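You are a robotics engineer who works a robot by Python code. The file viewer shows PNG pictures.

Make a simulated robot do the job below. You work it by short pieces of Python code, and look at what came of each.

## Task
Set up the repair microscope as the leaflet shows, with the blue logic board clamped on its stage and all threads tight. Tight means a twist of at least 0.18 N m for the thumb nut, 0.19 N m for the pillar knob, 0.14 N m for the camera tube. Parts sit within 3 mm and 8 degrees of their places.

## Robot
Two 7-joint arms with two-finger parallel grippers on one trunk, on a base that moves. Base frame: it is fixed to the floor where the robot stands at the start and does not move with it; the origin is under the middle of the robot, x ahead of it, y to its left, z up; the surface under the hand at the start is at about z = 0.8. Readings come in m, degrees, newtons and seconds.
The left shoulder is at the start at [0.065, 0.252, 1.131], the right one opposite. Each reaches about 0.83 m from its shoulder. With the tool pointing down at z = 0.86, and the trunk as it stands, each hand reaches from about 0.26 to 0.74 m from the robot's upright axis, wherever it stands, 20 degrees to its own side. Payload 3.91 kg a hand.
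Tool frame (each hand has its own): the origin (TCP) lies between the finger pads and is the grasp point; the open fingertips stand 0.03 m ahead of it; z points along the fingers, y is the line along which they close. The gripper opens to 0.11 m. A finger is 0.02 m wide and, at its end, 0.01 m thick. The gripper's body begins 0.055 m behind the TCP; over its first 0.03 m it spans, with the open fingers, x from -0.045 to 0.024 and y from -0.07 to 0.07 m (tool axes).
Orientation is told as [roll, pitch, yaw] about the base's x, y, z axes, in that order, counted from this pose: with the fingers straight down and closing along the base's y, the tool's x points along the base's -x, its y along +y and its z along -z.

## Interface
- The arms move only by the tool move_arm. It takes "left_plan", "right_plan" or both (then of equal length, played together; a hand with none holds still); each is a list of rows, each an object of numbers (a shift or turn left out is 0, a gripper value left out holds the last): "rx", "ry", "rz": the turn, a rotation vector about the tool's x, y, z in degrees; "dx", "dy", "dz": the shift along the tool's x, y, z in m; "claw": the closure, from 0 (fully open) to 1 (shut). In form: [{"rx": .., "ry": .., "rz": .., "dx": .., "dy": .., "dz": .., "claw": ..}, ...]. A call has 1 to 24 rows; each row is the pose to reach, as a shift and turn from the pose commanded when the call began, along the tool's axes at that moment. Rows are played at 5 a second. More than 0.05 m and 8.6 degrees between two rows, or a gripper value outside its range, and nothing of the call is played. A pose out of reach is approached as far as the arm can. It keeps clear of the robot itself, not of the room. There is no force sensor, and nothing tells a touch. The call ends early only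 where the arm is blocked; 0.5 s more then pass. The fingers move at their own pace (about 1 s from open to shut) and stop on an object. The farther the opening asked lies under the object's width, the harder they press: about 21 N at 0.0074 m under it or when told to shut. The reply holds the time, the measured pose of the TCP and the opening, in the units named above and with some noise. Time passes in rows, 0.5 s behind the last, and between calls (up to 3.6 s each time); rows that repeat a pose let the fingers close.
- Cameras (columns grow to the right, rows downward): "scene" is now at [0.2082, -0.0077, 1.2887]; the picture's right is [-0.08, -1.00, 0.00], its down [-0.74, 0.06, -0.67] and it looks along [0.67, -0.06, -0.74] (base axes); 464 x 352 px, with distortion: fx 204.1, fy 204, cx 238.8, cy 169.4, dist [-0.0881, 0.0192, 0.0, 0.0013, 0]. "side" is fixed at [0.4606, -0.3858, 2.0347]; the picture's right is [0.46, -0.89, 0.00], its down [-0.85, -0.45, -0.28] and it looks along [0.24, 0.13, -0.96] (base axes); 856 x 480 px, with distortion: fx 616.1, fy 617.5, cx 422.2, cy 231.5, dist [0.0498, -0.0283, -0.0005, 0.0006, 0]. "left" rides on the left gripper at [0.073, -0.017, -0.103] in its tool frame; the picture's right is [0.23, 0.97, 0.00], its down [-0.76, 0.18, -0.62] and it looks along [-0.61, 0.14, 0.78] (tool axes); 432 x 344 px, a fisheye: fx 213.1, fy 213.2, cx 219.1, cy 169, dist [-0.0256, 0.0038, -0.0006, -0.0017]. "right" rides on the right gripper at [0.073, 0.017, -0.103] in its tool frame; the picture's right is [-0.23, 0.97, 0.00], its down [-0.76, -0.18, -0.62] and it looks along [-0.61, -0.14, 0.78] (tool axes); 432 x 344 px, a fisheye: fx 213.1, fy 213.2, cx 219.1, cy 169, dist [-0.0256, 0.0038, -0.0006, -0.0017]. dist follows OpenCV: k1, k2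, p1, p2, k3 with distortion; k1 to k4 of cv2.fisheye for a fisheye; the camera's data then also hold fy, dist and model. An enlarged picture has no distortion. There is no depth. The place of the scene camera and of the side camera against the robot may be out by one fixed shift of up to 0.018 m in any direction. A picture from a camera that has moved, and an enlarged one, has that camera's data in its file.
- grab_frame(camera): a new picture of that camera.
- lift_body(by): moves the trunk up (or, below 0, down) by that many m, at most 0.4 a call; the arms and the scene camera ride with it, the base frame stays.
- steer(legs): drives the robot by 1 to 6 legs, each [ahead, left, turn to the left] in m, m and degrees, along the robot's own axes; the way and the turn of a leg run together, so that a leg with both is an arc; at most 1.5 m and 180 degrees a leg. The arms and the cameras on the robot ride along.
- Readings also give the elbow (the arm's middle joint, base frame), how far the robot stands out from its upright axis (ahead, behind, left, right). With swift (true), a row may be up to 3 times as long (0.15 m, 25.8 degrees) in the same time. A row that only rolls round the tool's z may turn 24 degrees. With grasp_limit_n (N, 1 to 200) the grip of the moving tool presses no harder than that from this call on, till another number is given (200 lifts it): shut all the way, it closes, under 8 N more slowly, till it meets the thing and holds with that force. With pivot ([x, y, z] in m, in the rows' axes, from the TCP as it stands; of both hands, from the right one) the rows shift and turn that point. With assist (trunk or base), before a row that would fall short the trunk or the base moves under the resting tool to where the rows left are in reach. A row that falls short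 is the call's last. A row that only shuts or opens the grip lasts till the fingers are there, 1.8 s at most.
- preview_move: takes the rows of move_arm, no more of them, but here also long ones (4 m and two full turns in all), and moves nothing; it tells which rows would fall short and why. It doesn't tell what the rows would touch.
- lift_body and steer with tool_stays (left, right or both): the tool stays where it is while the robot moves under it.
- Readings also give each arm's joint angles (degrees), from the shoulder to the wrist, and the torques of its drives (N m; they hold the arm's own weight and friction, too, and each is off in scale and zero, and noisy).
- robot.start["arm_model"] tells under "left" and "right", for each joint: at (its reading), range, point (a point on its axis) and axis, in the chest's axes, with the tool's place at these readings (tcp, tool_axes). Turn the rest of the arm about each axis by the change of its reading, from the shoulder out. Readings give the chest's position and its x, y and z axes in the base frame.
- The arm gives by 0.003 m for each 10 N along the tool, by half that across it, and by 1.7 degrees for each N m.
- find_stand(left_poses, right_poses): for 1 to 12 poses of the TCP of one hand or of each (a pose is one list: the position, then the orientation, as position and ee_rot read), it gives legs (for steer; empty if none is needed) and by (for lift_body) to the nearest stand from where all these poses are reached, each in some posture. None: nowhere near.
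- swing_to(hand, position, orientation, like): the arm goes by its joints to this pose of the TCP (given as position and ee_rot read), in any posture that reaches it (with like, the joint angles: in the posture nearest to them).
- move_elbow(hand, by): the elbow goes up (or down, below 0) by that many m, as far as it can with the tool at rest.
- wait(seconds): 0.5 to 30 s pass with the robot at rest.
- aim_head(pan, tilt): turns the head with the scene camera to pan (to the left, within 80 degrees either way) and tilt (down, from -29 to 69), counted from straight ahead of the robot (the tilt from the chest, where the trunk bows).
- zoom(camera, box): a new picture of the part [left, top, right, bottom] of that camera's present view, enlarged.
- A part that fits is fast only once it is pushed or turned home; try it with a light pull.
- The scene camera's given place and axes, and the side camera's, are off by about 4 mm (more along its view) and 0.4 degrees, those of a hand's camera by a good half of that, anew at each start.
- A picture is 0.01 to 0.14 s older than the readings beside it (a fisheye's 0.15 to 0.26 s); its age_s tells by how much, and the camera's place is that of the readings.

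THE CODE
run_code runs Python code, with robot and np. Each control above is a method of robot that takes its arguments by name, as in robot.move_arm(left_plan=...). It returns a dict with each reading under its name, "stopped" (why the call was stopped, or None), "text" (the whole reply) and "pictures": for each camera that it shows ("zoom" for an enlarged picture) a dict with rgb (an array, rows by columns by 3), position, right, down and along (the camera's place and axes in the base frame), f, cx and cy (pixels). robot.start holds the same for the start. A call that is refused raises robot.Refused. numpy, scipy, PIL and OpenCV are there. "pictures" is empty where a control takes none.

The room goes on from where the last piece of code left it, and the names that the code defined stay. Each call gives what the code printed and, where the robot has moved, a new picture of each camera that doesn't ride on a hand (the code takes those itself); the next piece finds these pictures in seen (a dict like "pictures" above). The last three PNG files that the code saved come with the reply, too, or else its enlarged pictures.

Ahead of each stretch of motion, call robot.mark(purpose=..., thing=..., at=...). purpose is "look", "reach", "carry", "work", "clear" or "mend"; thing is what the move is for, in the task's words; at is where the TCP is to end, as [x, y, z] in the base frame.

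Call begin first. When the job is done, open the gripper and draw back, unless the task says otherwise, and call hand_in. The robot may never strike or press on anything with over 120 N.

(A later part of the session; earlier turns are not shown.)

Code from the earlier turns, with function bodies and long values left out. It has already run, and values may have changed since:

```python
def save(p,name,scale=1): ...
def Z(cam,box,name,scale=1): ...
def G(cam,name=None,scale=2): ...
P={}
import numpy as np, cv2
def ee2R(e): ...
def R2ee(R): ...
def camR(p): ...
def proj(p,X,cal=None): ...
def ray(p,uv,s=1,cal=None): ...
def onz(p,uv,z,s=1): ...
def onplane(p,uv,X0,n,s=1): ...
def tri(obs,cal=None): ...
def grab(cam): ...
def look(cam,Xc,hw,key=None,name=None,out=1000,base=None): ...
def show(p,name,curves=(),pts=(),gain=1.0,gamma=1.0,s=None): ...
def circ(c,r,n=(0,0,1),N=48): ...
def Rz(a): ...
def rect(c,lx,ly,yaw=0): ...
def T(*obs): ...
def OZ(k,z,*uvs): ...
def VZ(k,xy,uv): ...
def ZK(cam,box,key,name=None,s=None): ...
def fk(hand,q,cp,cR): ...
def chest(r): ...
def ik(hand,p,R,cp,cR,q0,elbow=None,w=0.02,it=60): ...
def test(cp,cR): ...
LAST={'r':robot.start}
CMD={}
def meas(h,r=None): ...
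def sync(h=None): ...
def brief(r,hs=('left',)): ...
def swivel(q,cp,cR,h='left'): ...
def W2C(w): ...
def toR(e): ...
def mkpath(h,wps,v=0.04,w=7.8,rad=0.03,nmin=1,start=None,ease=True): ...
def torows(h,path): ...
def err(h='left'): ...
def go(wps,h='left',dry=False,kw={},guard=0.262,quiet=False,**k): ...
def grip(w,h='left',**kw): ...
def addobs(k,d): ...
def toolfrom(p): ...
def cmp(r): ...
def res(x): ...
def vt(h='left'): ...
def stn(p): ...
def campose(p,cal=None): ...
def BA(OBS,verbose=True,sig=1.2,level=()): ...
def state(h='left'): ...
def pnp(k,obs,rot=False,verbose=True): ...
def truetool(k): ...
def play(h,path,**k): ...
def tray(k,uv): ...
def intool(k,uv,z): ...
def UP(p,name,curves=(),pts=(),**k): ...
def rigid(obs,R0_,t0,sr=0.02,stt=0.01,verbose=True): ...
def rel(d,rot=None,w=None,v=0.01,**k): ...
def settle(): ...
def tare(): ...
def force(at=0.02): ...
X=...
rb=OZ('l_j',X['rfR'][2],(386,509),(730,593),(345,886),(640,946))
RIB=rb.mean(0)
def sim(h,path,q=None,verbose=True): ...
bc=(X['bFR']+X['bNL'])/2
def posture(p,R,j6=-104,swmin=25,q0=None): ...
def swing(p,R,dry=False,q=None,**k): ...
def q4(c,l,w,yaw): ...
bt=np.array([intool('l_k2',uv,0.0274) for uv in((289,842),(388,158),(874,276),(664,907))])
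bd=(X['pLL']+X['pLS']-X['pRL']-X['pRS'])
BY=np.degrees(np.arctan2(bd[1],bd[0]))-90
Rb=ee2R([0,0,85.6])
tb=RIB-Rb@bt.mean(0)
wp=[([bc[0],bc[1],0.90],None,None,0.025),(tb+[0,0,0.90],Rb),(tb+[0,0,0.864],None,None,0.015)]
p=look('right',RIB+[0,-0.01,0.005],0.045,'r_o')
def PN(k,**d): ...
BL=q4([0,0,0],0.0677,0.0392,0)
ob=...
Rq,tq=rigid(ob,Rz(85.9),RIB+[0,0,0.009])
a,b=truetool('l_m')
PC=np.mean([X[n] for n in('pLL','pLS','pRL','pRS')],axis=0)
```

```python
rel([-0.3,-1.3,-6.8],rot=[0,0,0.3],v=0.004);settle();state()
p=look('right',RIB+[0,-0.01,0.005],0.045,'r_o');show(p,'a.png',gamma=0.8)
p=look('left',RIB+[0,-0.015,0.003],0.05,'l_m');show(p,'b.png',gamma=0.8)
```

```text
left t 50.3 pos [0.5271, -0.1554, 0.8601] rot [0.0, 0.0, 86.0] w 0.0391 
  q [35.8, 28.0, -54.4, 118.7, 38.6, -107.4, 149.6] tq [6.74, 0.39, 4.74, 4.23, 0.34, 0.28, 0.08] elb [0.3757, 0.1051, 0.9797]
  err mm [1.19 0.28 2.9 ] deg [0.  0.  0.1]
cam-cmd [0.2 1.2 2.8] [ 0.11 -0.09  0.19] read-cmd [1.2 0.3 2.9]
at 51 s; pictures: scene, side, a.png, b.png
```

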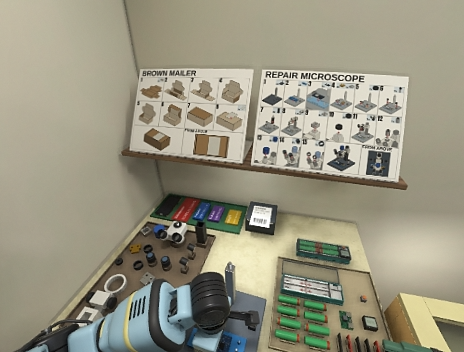

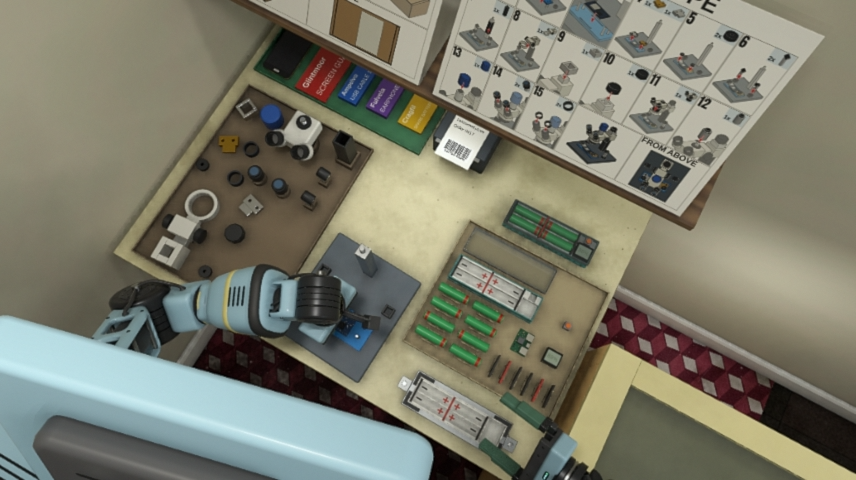

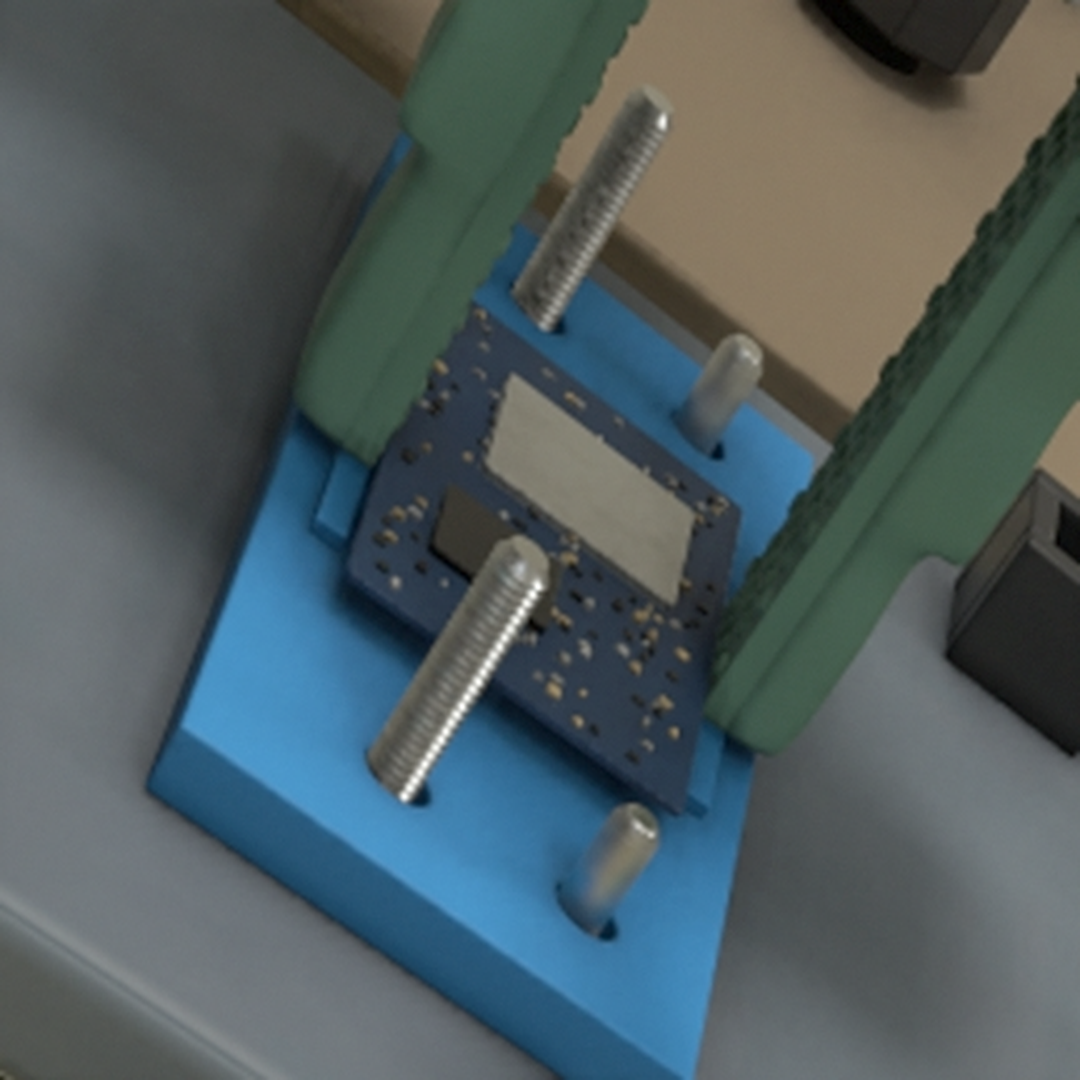

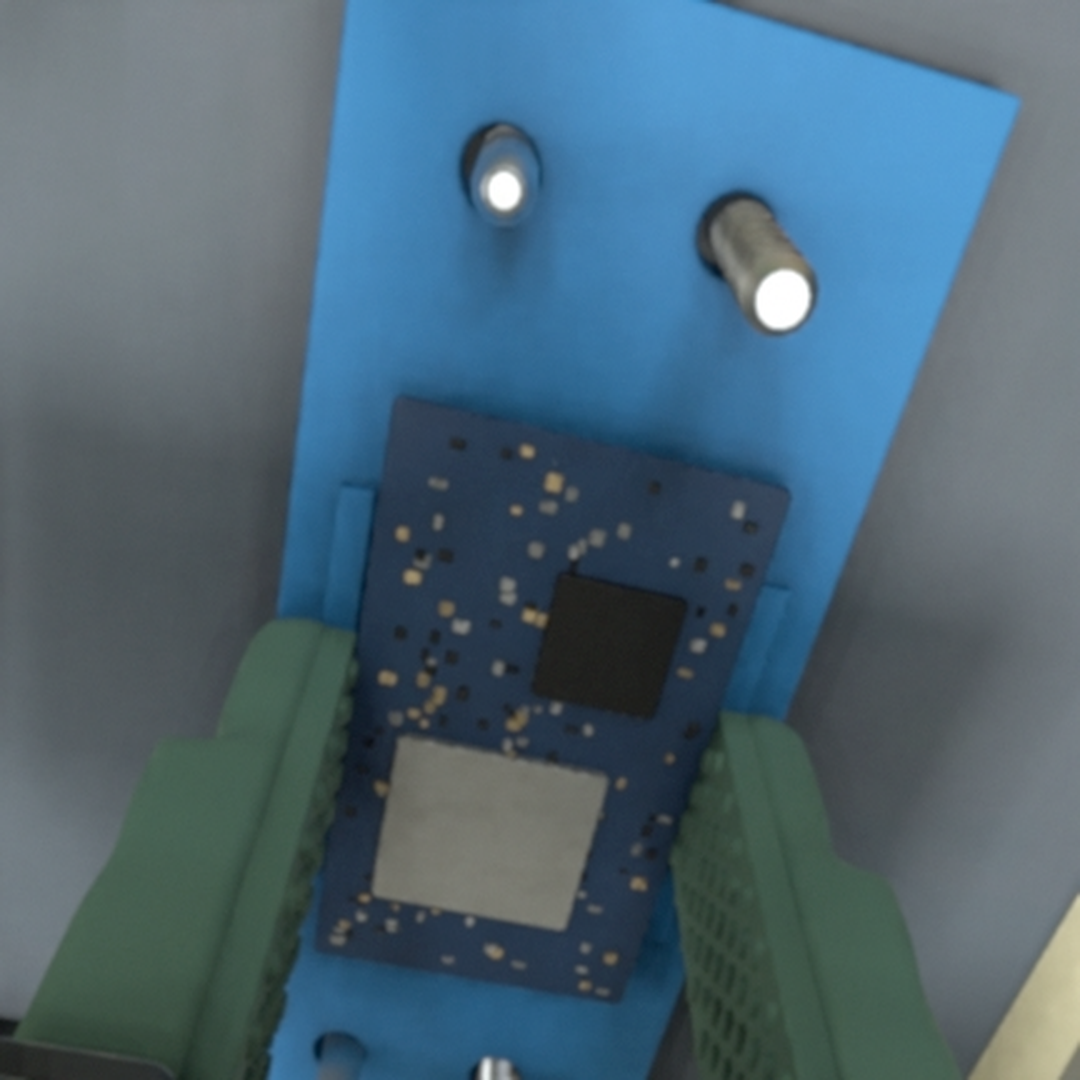

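```python
robot.mark(purpose='clear',thing='blue logic board',at=[0.526,-0.155,0.90])
grip(0.046);settle()
p=look('right',RIB+[0,-0.015,0.003],0.035,'r_o');show(p,'a.png',gamma=0.8)
p=look('left',RIB+[0,-0.015,0.003],0.05,'l_m');show(p,'b.png',gamma=0.8)
p=look('side',[0.65,0.12,0.81],0.025,'sd_gc');show(p,'c.png',gamma=0.8)
```

```text
left t 51.4 pos [0.5274, -0.1554, 0.8601] rot [0.1, 0.0, 86.0] w 0.0459 
  q [35.8, 28.0, -54.3, 118.6, 38.6, -107.4, 149.6] tq [6.21, 0.91, 4.3, 4.45, 0.35, 0.25, 0.12] elb [0.3757, 0.1051, 0.9797]
  err mm [1.49 0.28 2.9 ] deg [0.01 0.1  0.1 ]
at 52 s; pictures: scene, side, a.png, b.png, c.png
```

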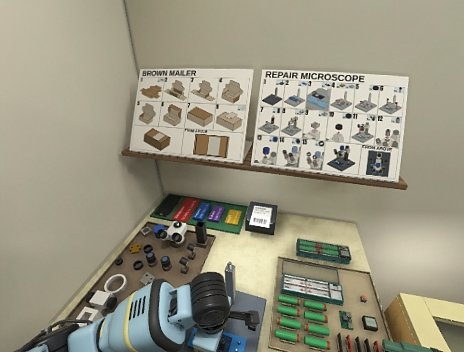

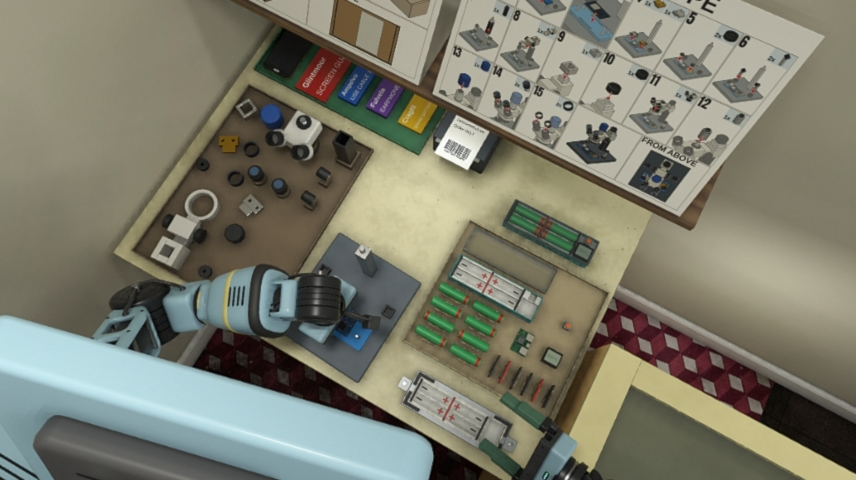

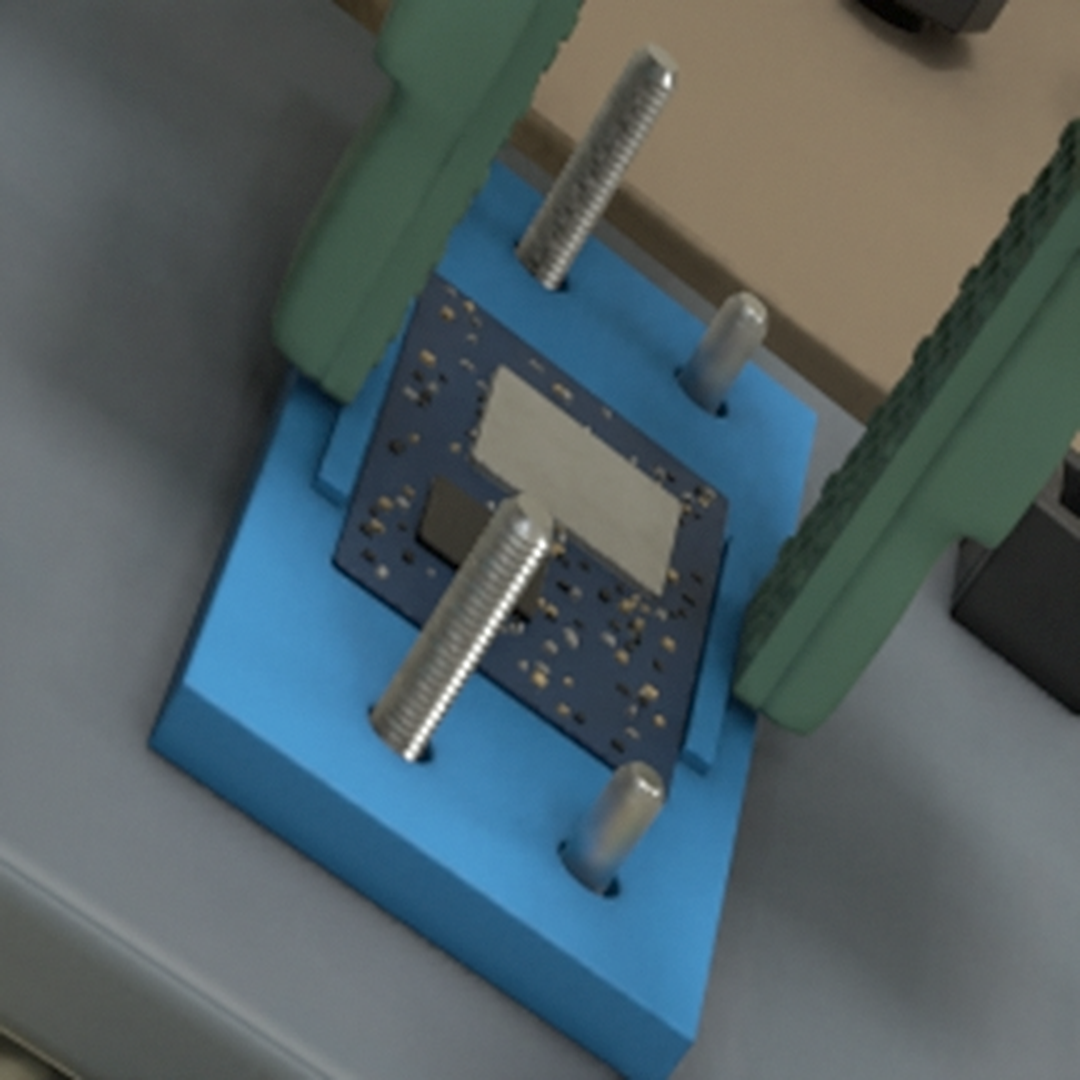

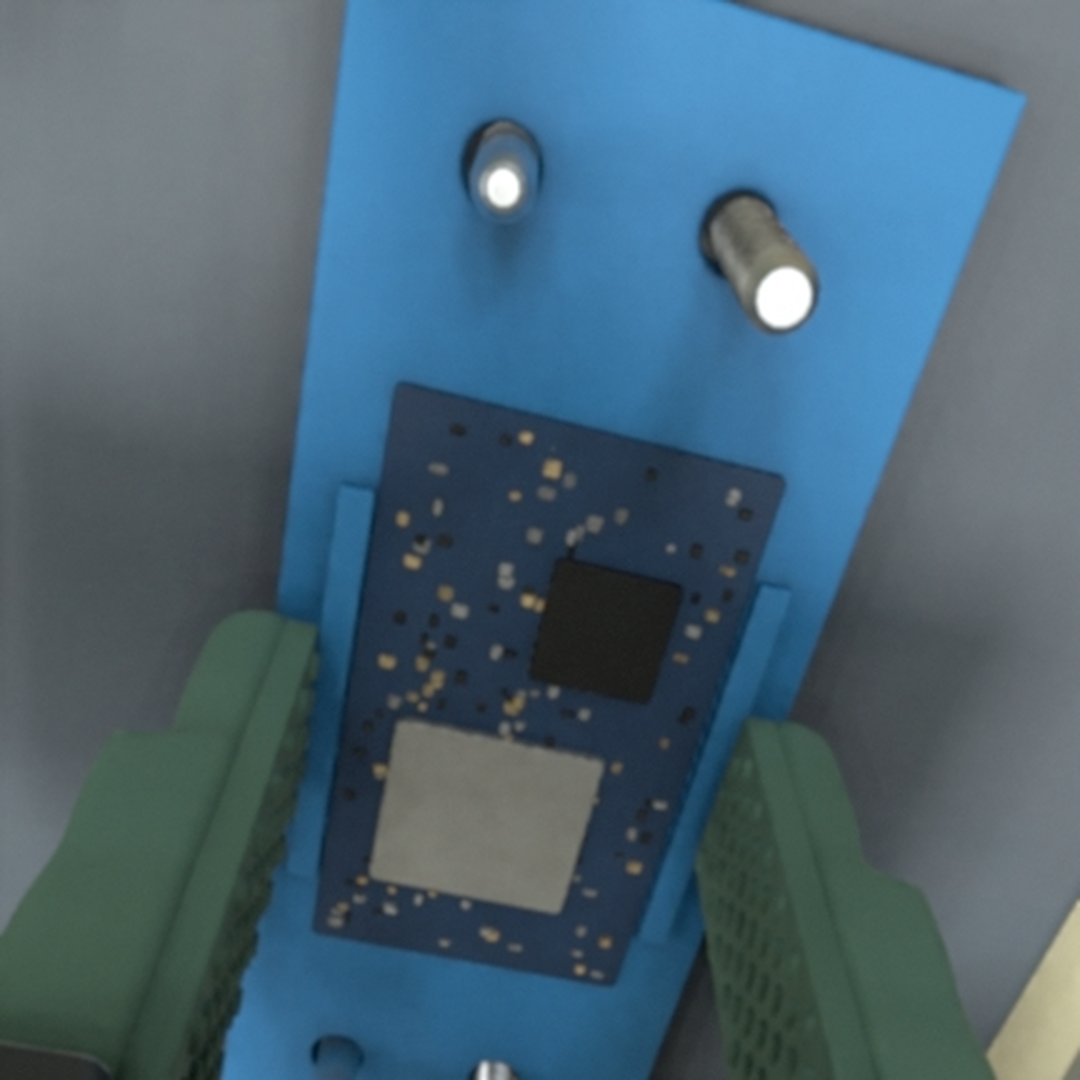

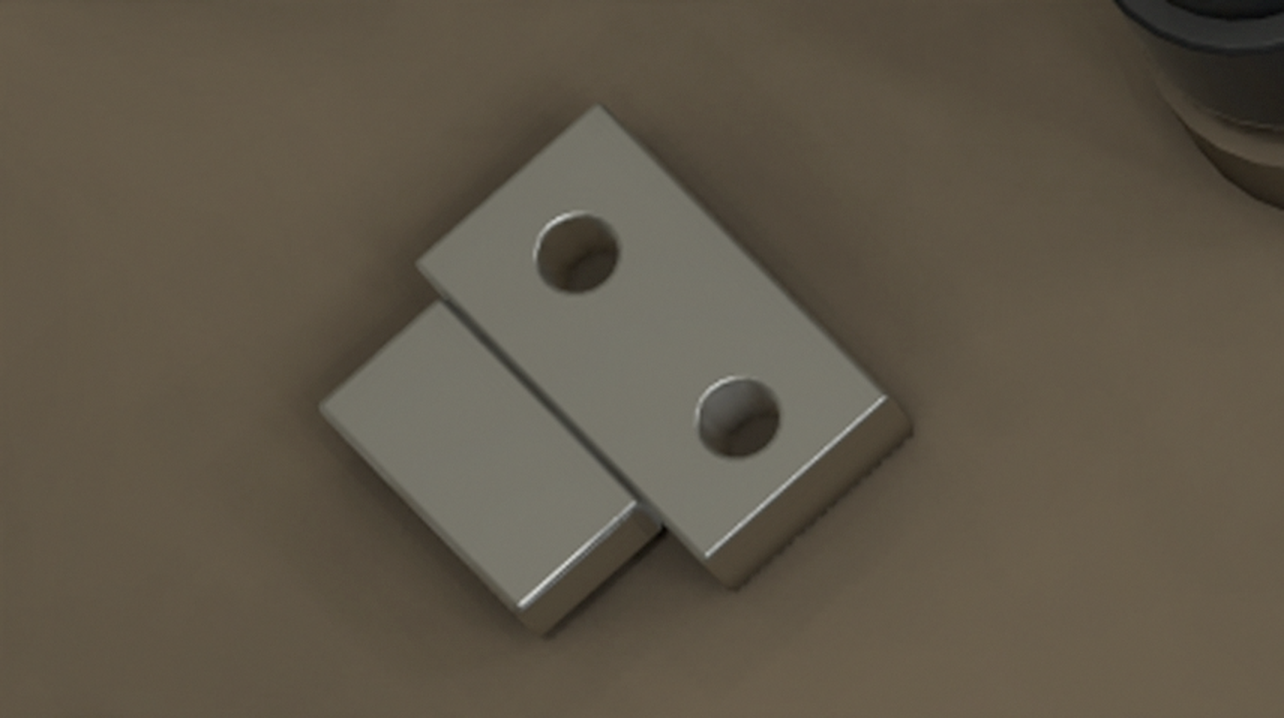

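```python
g=OZ('sd_gc',0.8115,(598,104),(417,264),(707,556),(886,397),(577,252),(737,417),(319,407),(521,607))
gc=g[:4].mean(0);gy=np.degrees(np.arctan2(*(g[0]+g[1]-g[2]-g[3])[1::-1]))-90;print(gc,gy);print(((g-gc)@Rz(gy)*1000).round(1))
p=look('side',[0.745,0.24,0.81],0.035,'sd_yc');show(p,'a.png',gamma=0.8)
wp=[(CMD['left'][0]*[1,1,0]+[0,0,0.90],None,None,0.025),([0.60,0.03,0.91],[0,0,30]),([gc[0],gc[1],0.895],[0,0,gy]),([gc[0],gc[1],0.852],None,None,0.02)]
go(wp,dry=True)
```

```text
[0.6528 0.1205 0.8115] -16.959177730529774
[[ 10.7  19.6   0. ]
 [-10.7  19.6   0. ]
 [-10.5 -19.5   0. ]
 [ 10.5 -19.7   0. ]
 [  0.1  10.3   0. ]
 [ -0.1 -11.6   0. ]
 [-25.6  15.6   0. ]
 [-25.3 -11.4   0. ]]
sim left rows 18 err 0.0000 elbow ymax 0.249 zmin 0.997 end [0.379 0.24  1.122] q [ 56.  59. -64.  90.  68. -77.  12.] j6 -106..-77 j7 12..158 j2min 30
preview: every row is in reach
at 52 s; pictures: scene, side, a.png
```

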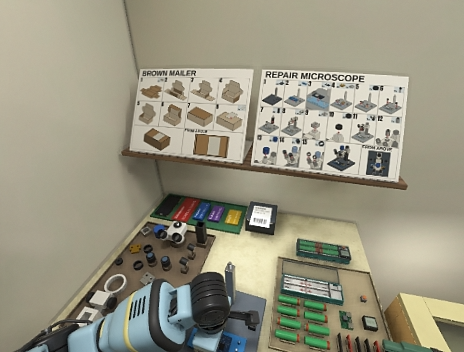

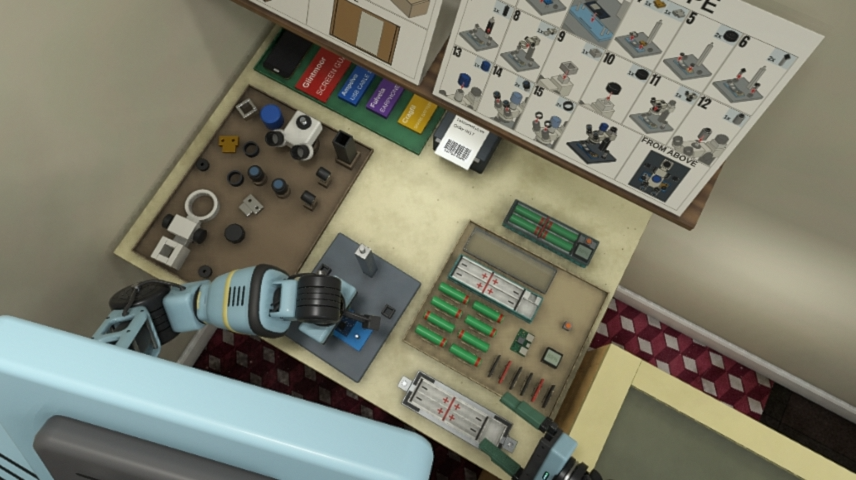

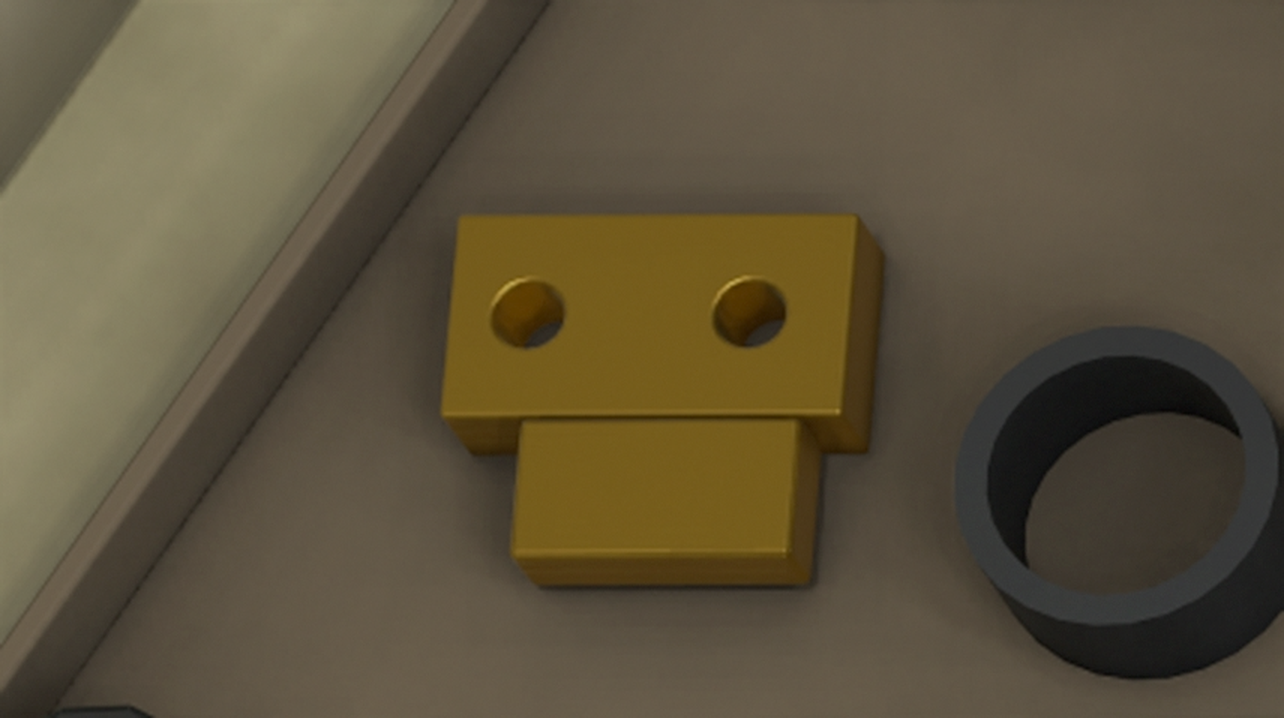

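```python
robot.mark(purpose='reach',thing='grey clamp',at=[gc[0],gc[1],0.833])
wp=[(CMD['left'][0]*[1,1,0]+[0,0,0.90],None,0.048,0.025),([0.56,-0.02,0.91],[0,0,42]),([gc[0],gc[1],0.895],[0,0,gy]),([gc[0],gc[1],0.852],None,None,0.02)]
sim('left',mkpath('left',wp))
go(wp);settle();state()
p=look('left',gc+[-0.005,0,0.005],0.04,'l_n');show(p,'a.png',[rect(gc,0.0212,0.0392,gy)],gamma=0.8)
p=look('right',gc+[0,0,0.005],0.04,'r_p');show(p,'b.png',gamma=0.8)
```

```text
sim left rows 18 err 0.0000 elbow ymax 0.250 zmin 0.997 end [0.38  0.24  1.122] q [ 57.  59. -65.  90.  68. -77.  12.] j6 -106..-77 j7 12..158 j2min 30
left t 56.0 pos [0.6541, 0.1208, 0.8554] rot [-0.1, -0.1, -16.8] w 0.048 
  q [53.0, 57.7, -58.8, 90.4, 66.5, -79.7, 11.1] tq [9.22, 8.39, 8.02, 2.52, 0.28, 0.19, 0.15] elb [0.3783, 0.2364, 1.1085]
  err mm [1.35 0.33 3.4 ] deg [-0.12 -0.07  0.16]
cam-cmd [ 0.8 -0.2  4.5] [-0.14 -0.06  0.1 ] read-cmd [1.1 0.2 3.6]
at 56 s; pictures: scene, side, a.png, b.png
```

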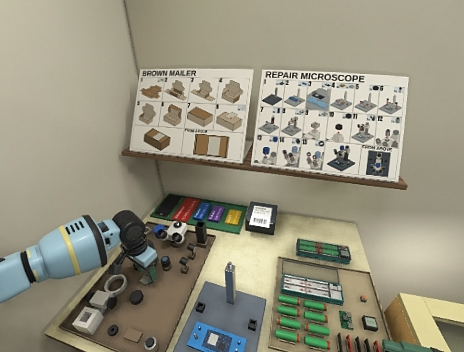

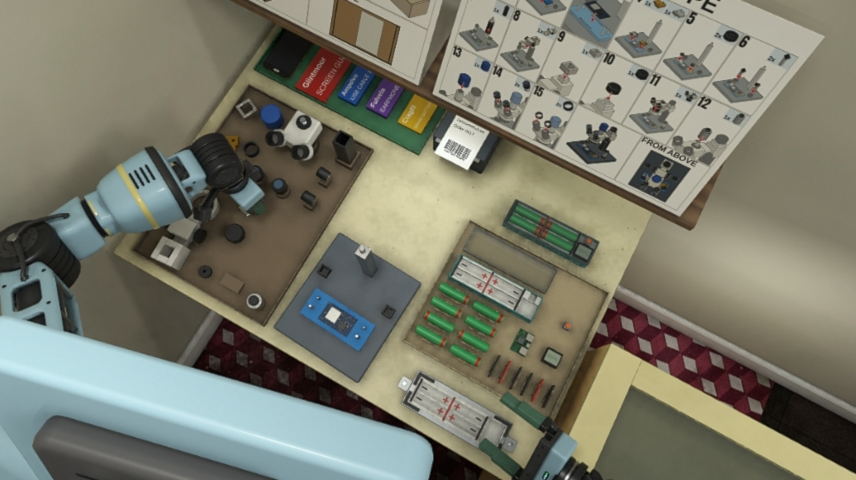

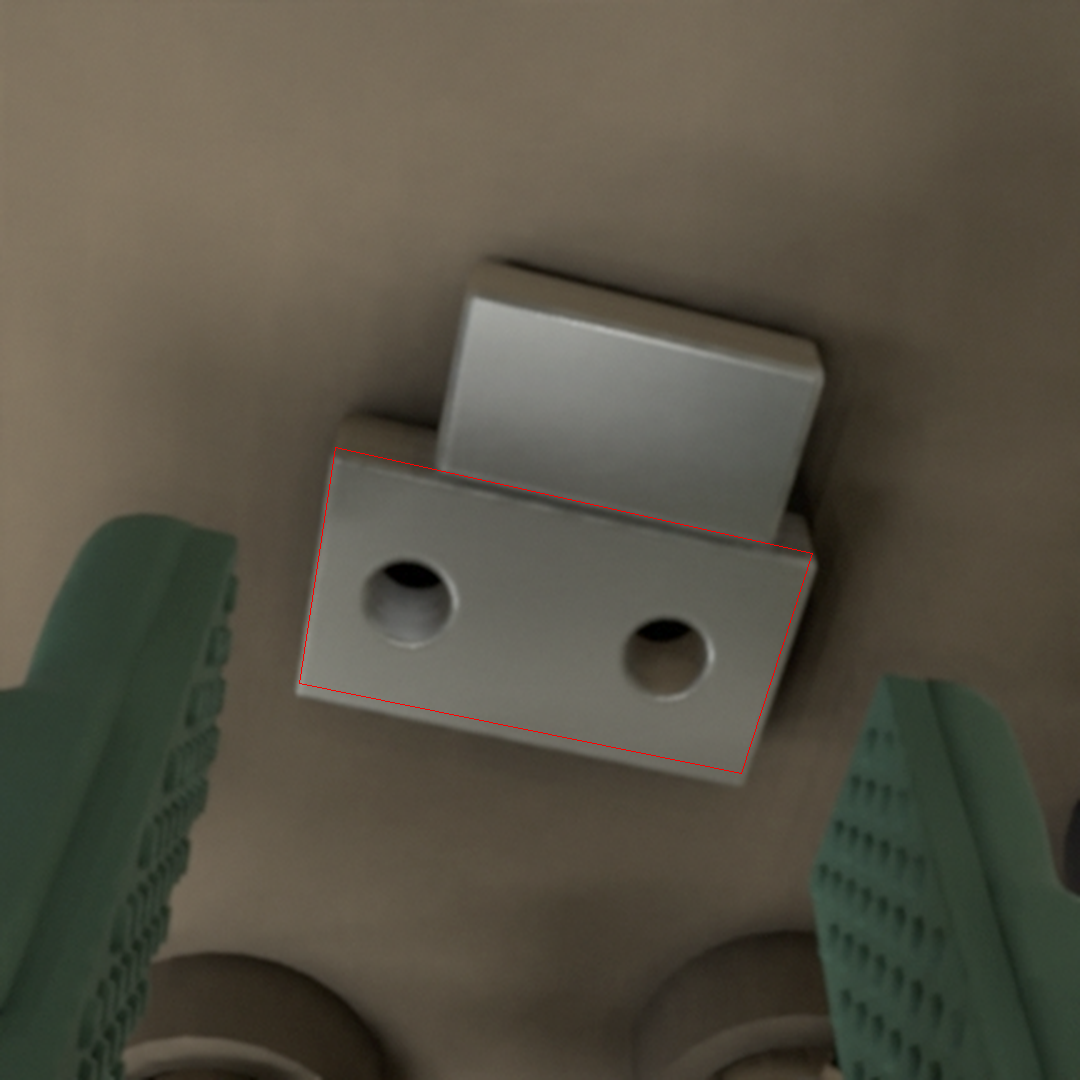

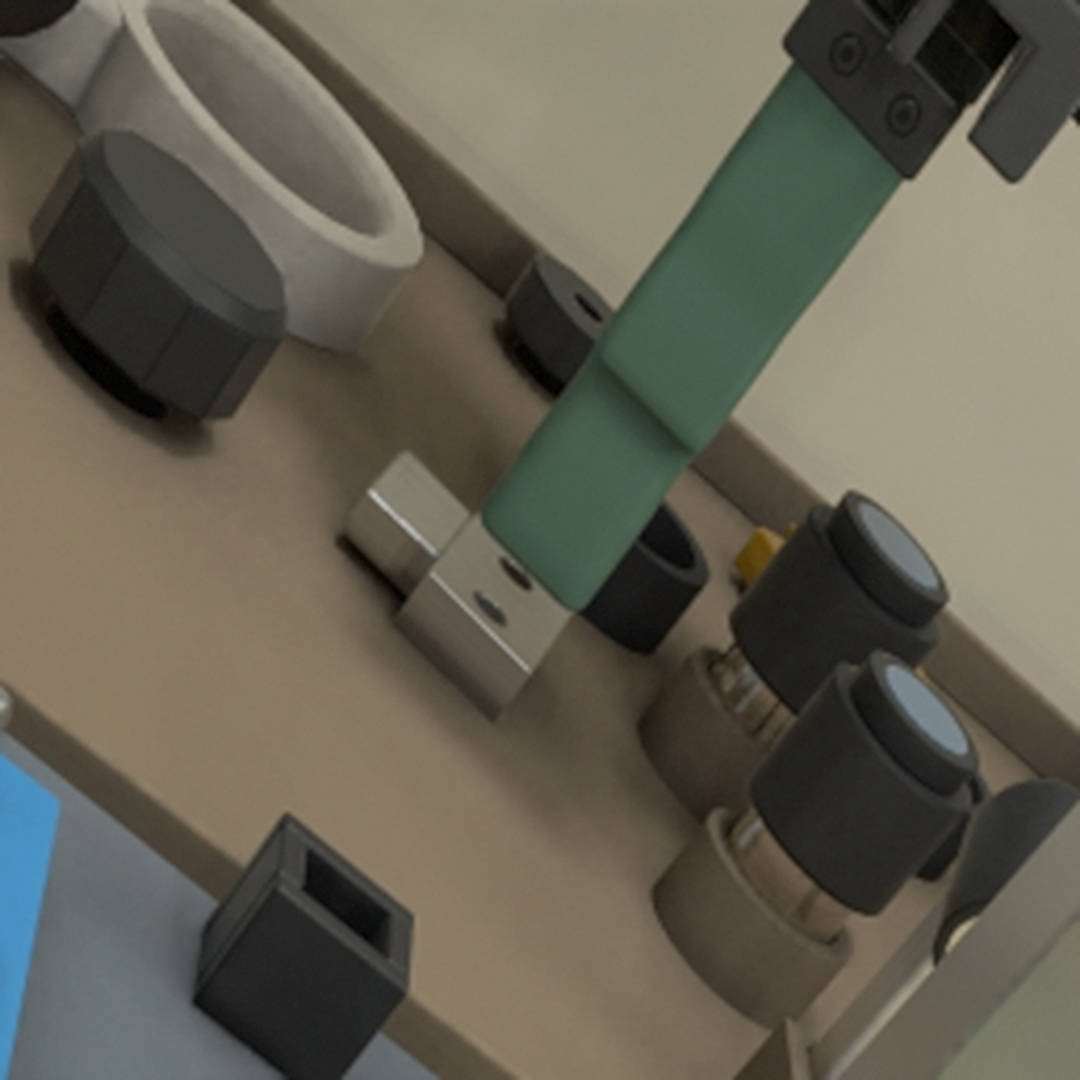

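```python
pnp('l_n',[(g[4],(667,658)),(g[5],(410,603)),(g[0],(742,784)),(g[1],(818,563)),(g[2],(334,456)),(g[3],(296,693))])
a,b=truetool('l_n');d=(a-CMD['left'][0]);print(a,d*1000)
pnp('r_p',[(g[2],(432,571)),(g[3],(531,672)),(g[4],(515,571)),(g[5],(490,607))])
tips=[b.T@(onplane(P['r_p'],uv,a+b@[0,-0.0325,0],b[:,1],2.5)-a) for uv in((483,522),(580,613))];print(tips)
```

```text
pnp l_n [ 0.06 -0.03 -2.04] [0.   0.   0.01] res [ 2.9 -0.6  0.9 -2.8  0.4  1.6 -2.7  0.  -1.1  1.7 -0.2 -0. ]
[0.6536 0.1202 0.8545] [ 0.8116 -0.2441  2.4512]
pnp r_p [-0.12  0.47 -0.14] [-0.01 -0.   -0.01] res [-0.6  0.3 -0.7 -2.4  1.1  1.9  0.2  0.2]
[array([ 0.0093, -0.0325,  0.0289]), array([-0.0103, -0.0325,  0.0283])]
at 56 s; pictures: none, as the robot has not moved
```

```python
CMD['left']=(CMD['left'][0]+d,CMD['left'][1])
go([([gc[0],gc[1],0.833],None)],v=0.01,quiet=True);grip(0.0)
w=LAST['r']['left_width'];assert 0.036<w<0.042
Rg=ee2R([0,0,BY+90]);hm=CMD['left'][1].T@((g[4]+g[5])/2-CMD['left'][0]);print(hm)
tg=(X['pLL']+X['pLS'])/2-Rg@hm;tg[2]=0
robot.mark(purpose='carry',thing='grey clamp',at=list(tg+[0,0,0.858]))
wp=[([gc[0],gc[1],0.895],None,None,0.025),([0.565,-0.02,0.91],[0,0,45]),(tg+[0,0,0.905],Rg),(tg+[0,0,0.888],None,None,0.012)]
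sim('left',mkpath('left',wp));go(wp);settle();state()
p=look('left',X['pLL']+[0.011,-0.02,0.0],0.05,'l_o');show(p,'a.png',gamma=0.8)
p=look('right',X['pLL']+[0.008,-0.02,-0.003],0.04,'r_q');show(p,'b.png',gamma=0.8)
```

```text
left t 58.4 pos [0.6536, 0.122, 0.8329] rot [-0.1, -0.1, -16.8] w 0.0396 
  q [51.4, 56.2, -59.3, 87.7, 65.2, -77.2, 10.1] tq [9.77, 8.43, 7.68, 2.42, 0.3, 0.24, 0.12] elb [0.3756, 0.2319, 1.1033]
  err mm [ 0.85  1.53 -0.1 ] deg [-0.12 -0.07  0.16]
[-0.     -0.0007  0.0215]
sim left rows 18 err 0.0000 elbow ymax 0.246 zmin 1.023 end [0.383 0.162 1.023] q [  41.   39.  -55.  124.   49. -104.  150.] j6 -106..-79 j7 11..151 j2min 39
left t 62.3 pos [0.5337, -0.103, 0.8888] rot [0.1, 0.0, 85.4] w 0.0396 
  q [41.0, 39.0, -54.6, 123.7, 48.9, -104.5, 150.2] tq [7.71, 3.71, 6.14, 4.65, 0.25, 0.34, 0.06] elb [0.3844, 0.1599, 1.0215]
  err mm [ 1.51 -0.77  0.8 ] deg [ 0.01  0.1  -0.03]
cam-cmd [-0.3 -1.4 -1.3] [ 0.08  0.08 -0.06] read-cmd [ 1.5 -0.7  0.6]
at 63 s; pictures: scene, side, a.png, b.png
```

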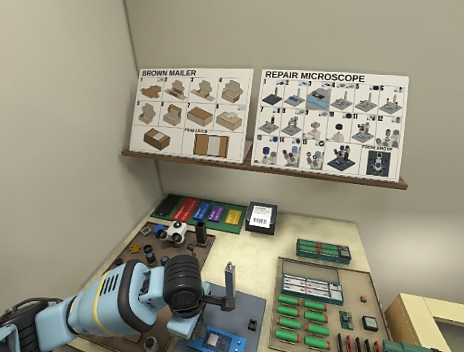

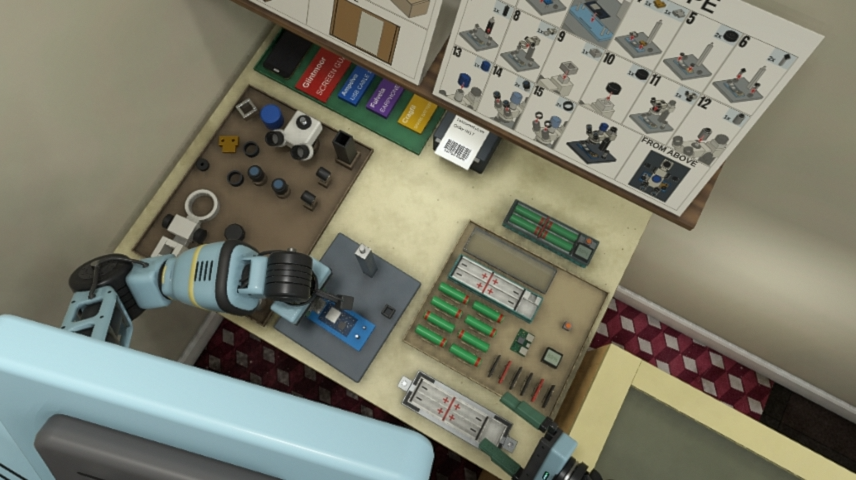

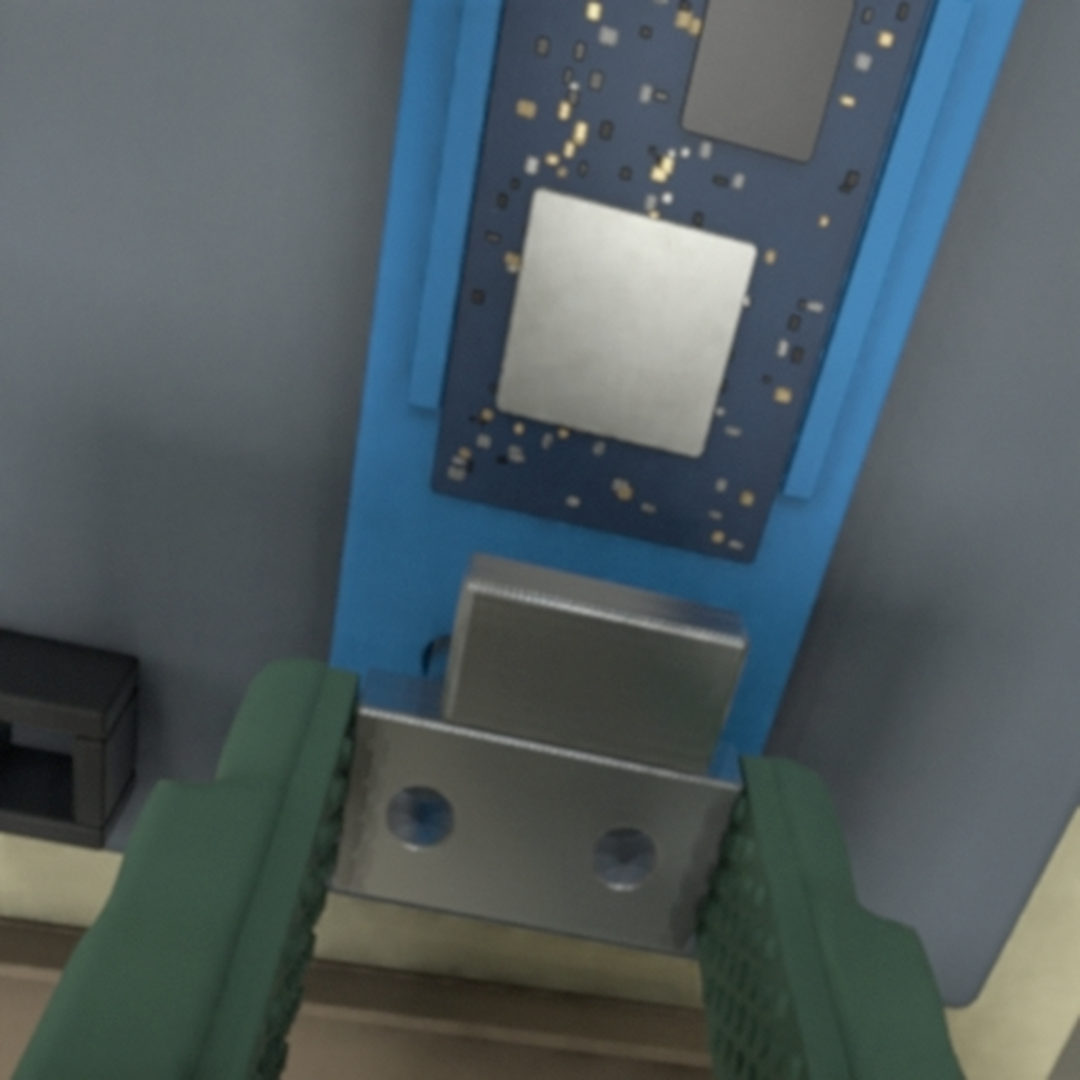

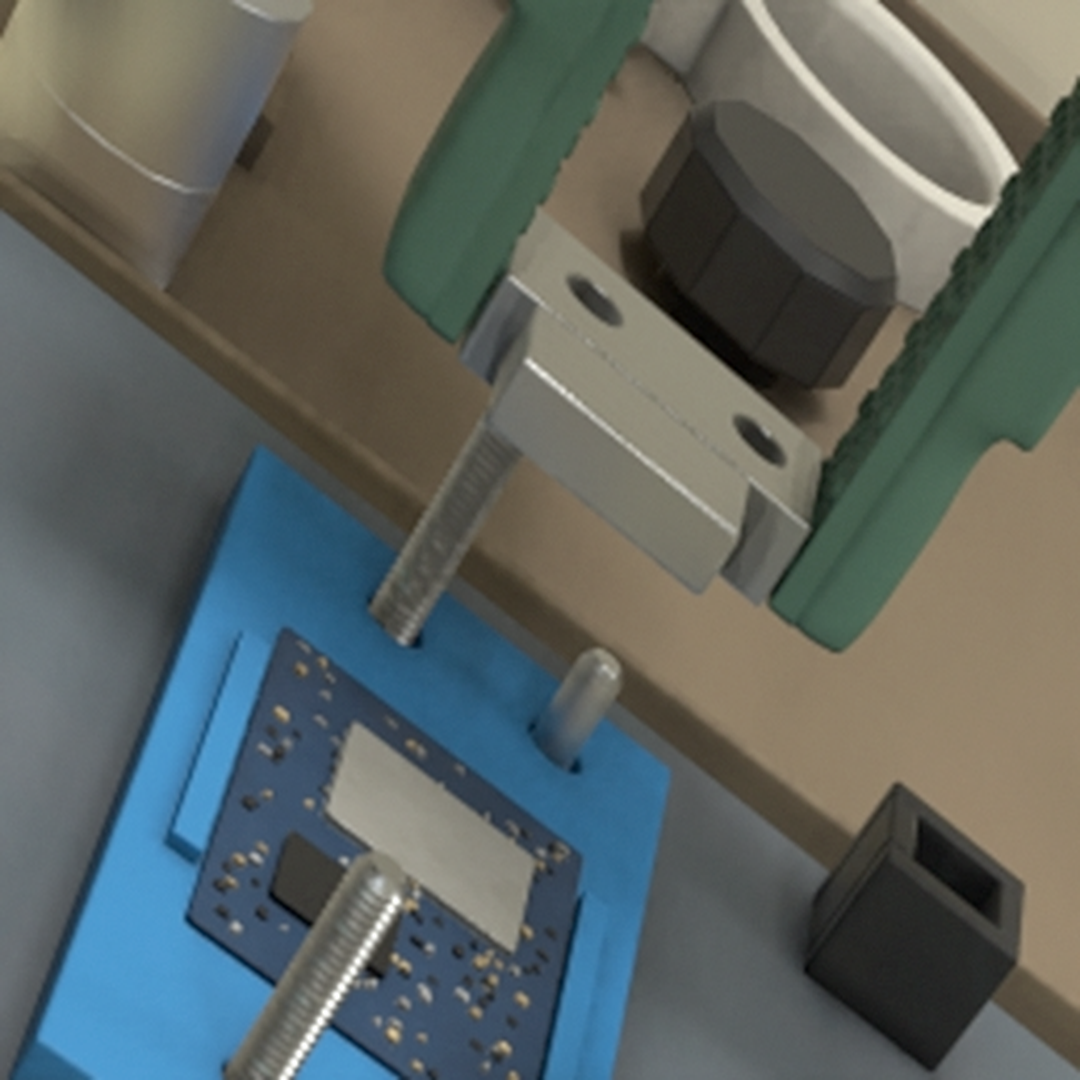

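```python
PN('l_m',pRL=(784,297),pRS=(503,186),sC3=(1026,95))
for n,v in zip(('BFL','BFR','BNR','BNL'),OZ('l_m',0.8269,(313,932),(399,381),(786,479),(613,987))):X[n]=v
print('board centre vs ribs',(np.mean([X[n] for n in('BFL','BFR','BNR','BNL')],axis=0)-RIB)*1000,np.linalg.norm(X['BFL']-X['BFR']),np.linalg.norm(X['BNR']-X['BFR']))
X['rbL'],X['rfL']=rb[2],rb[3]
p=look('left',[0.527,-0.157,0.84],0.075,'l_o2');show(p,'a.png',gamma=0.8)
PN('l_o',BFL=(431,490),BNL=(753,565),rbL=(437,411),rfL=(781,493))
PN('r_q',pLS=(603,659),pRL=(384,864),BNL=(284,627),BNR=(187,915),BFL=(582,856),rfR=(192,851))
a,b=truetool('l_o');print(a,(a-CMD['left'][0])*1000)
for n,u1,u2 in(('pLL',(624,859),(595,300)),('pLS',(420,818),(760,440))): print((T(('l_o',)+u1,('r_q',)+u2)-X[n])*1000,intool('l_o',u1,0.0215))
```

```text
pnp l_m [-0.13 -0.72 -1.57] [-0.01 -0.02  0.04] res [ 0.6  0.7  0.4  1.1 -1.1 -2. ]
board centre vs ribs [-0.0064 -0.9053 -0.5676] 0.06757112283464041 0.03906530261487866
pnp l_o [0.61 0.16 0.54] [-0. -0.  0.] res [ 0.   1.4 -1.4 -1.9 -0.2 -0.8  1.5  1.3]
pnp r_q [ 1.43  1.93 -1.  ] [0.01 0.02 0.09] res [ 0.7  2.1 -0.4  0.8 -3.  -2.9 -0.5 -0.5 -2.4 -2.1  5.3  2.4]
[ 0.5325 -0.1035  0.8873] [ 0.3251 -1.2348 -0.7471]
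[ 0.5229 -0.1019  0.8662] [0.32 0.32]
[ 1.0423 -0.5281 14.4621] [-0.0012  0.01    0.0215]
[ 0.5448 -0.1036  0.8661] [0.23 0.23]
[ 0.9791 -0.4598 28.9521] [-0.0011 -0.012   0.0215]
at 63 s; pictures: a.png
```

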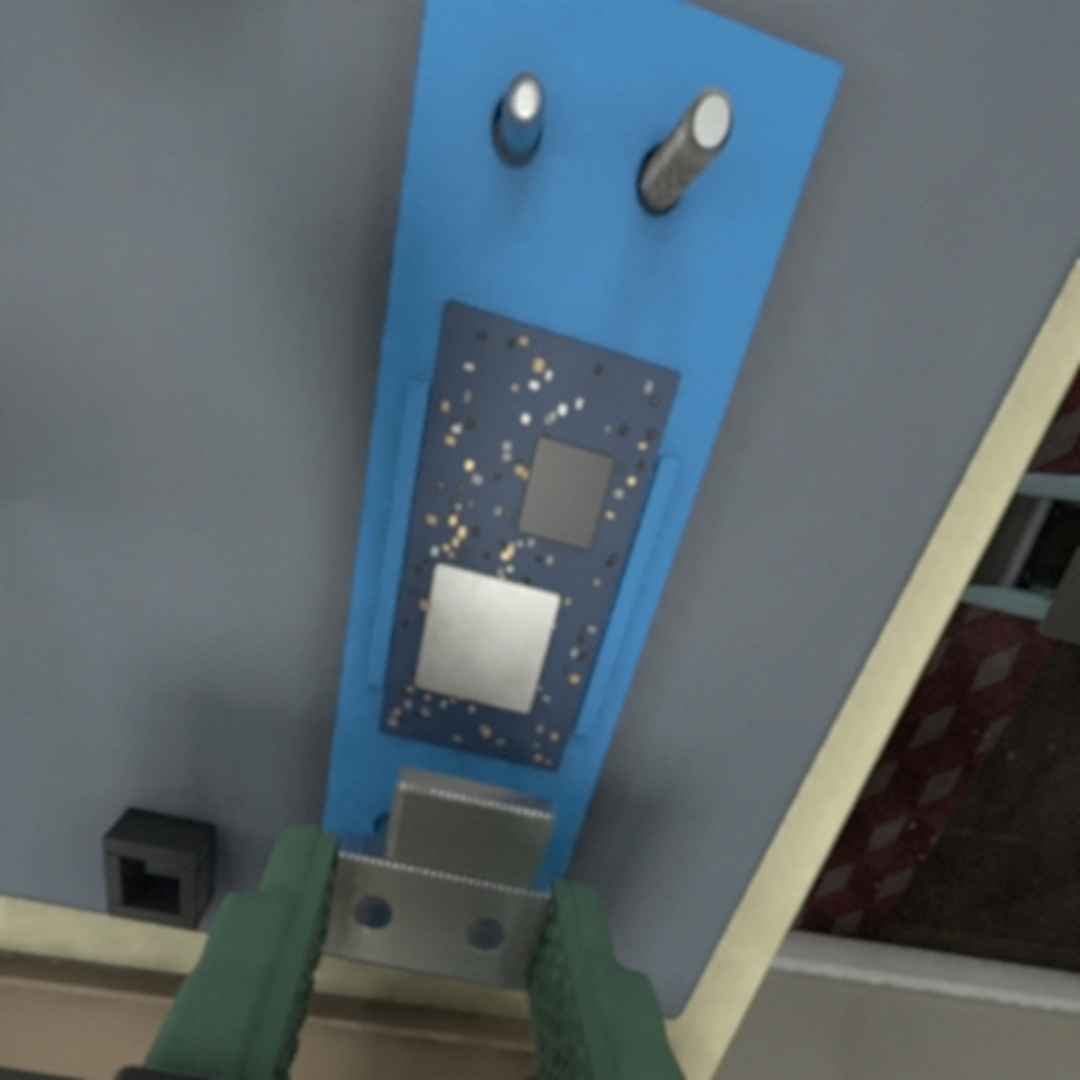

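```python
p0,R=CMD['left'];d=np.array([-0.0012,0.0005,0])
go([(p0+d+[0,0,-0.002],None,None,0.003),(p0+d+[0,0,-0.012],None,None,0.004)],rad=0.001);settle();tare()
p=look('right',X['pLL']+[0.008,-0.02,-0.008],0.04,'r_q');show(p,'b.png',gamma=0.8)
```

```text
left t 64.1 pos [0.5319, -0.102, 0.8771] rot [0.0, 0.4, 85.3] w 0.0396 
  q [39.8, 39.5, -54.9, 123.0, 47.7, -102.5, 149.3] tq [5.99, 6.21, 5.7, 3.64, -0.03, -0.62, 0.11] elb [0.3774, 0.1629, 1.0201]
  err mm [ 0.91 -0.27  1.1 ] deg [-0.4   0.03 -0.13]
at 65 s; pictures: scene, side, b.png
```

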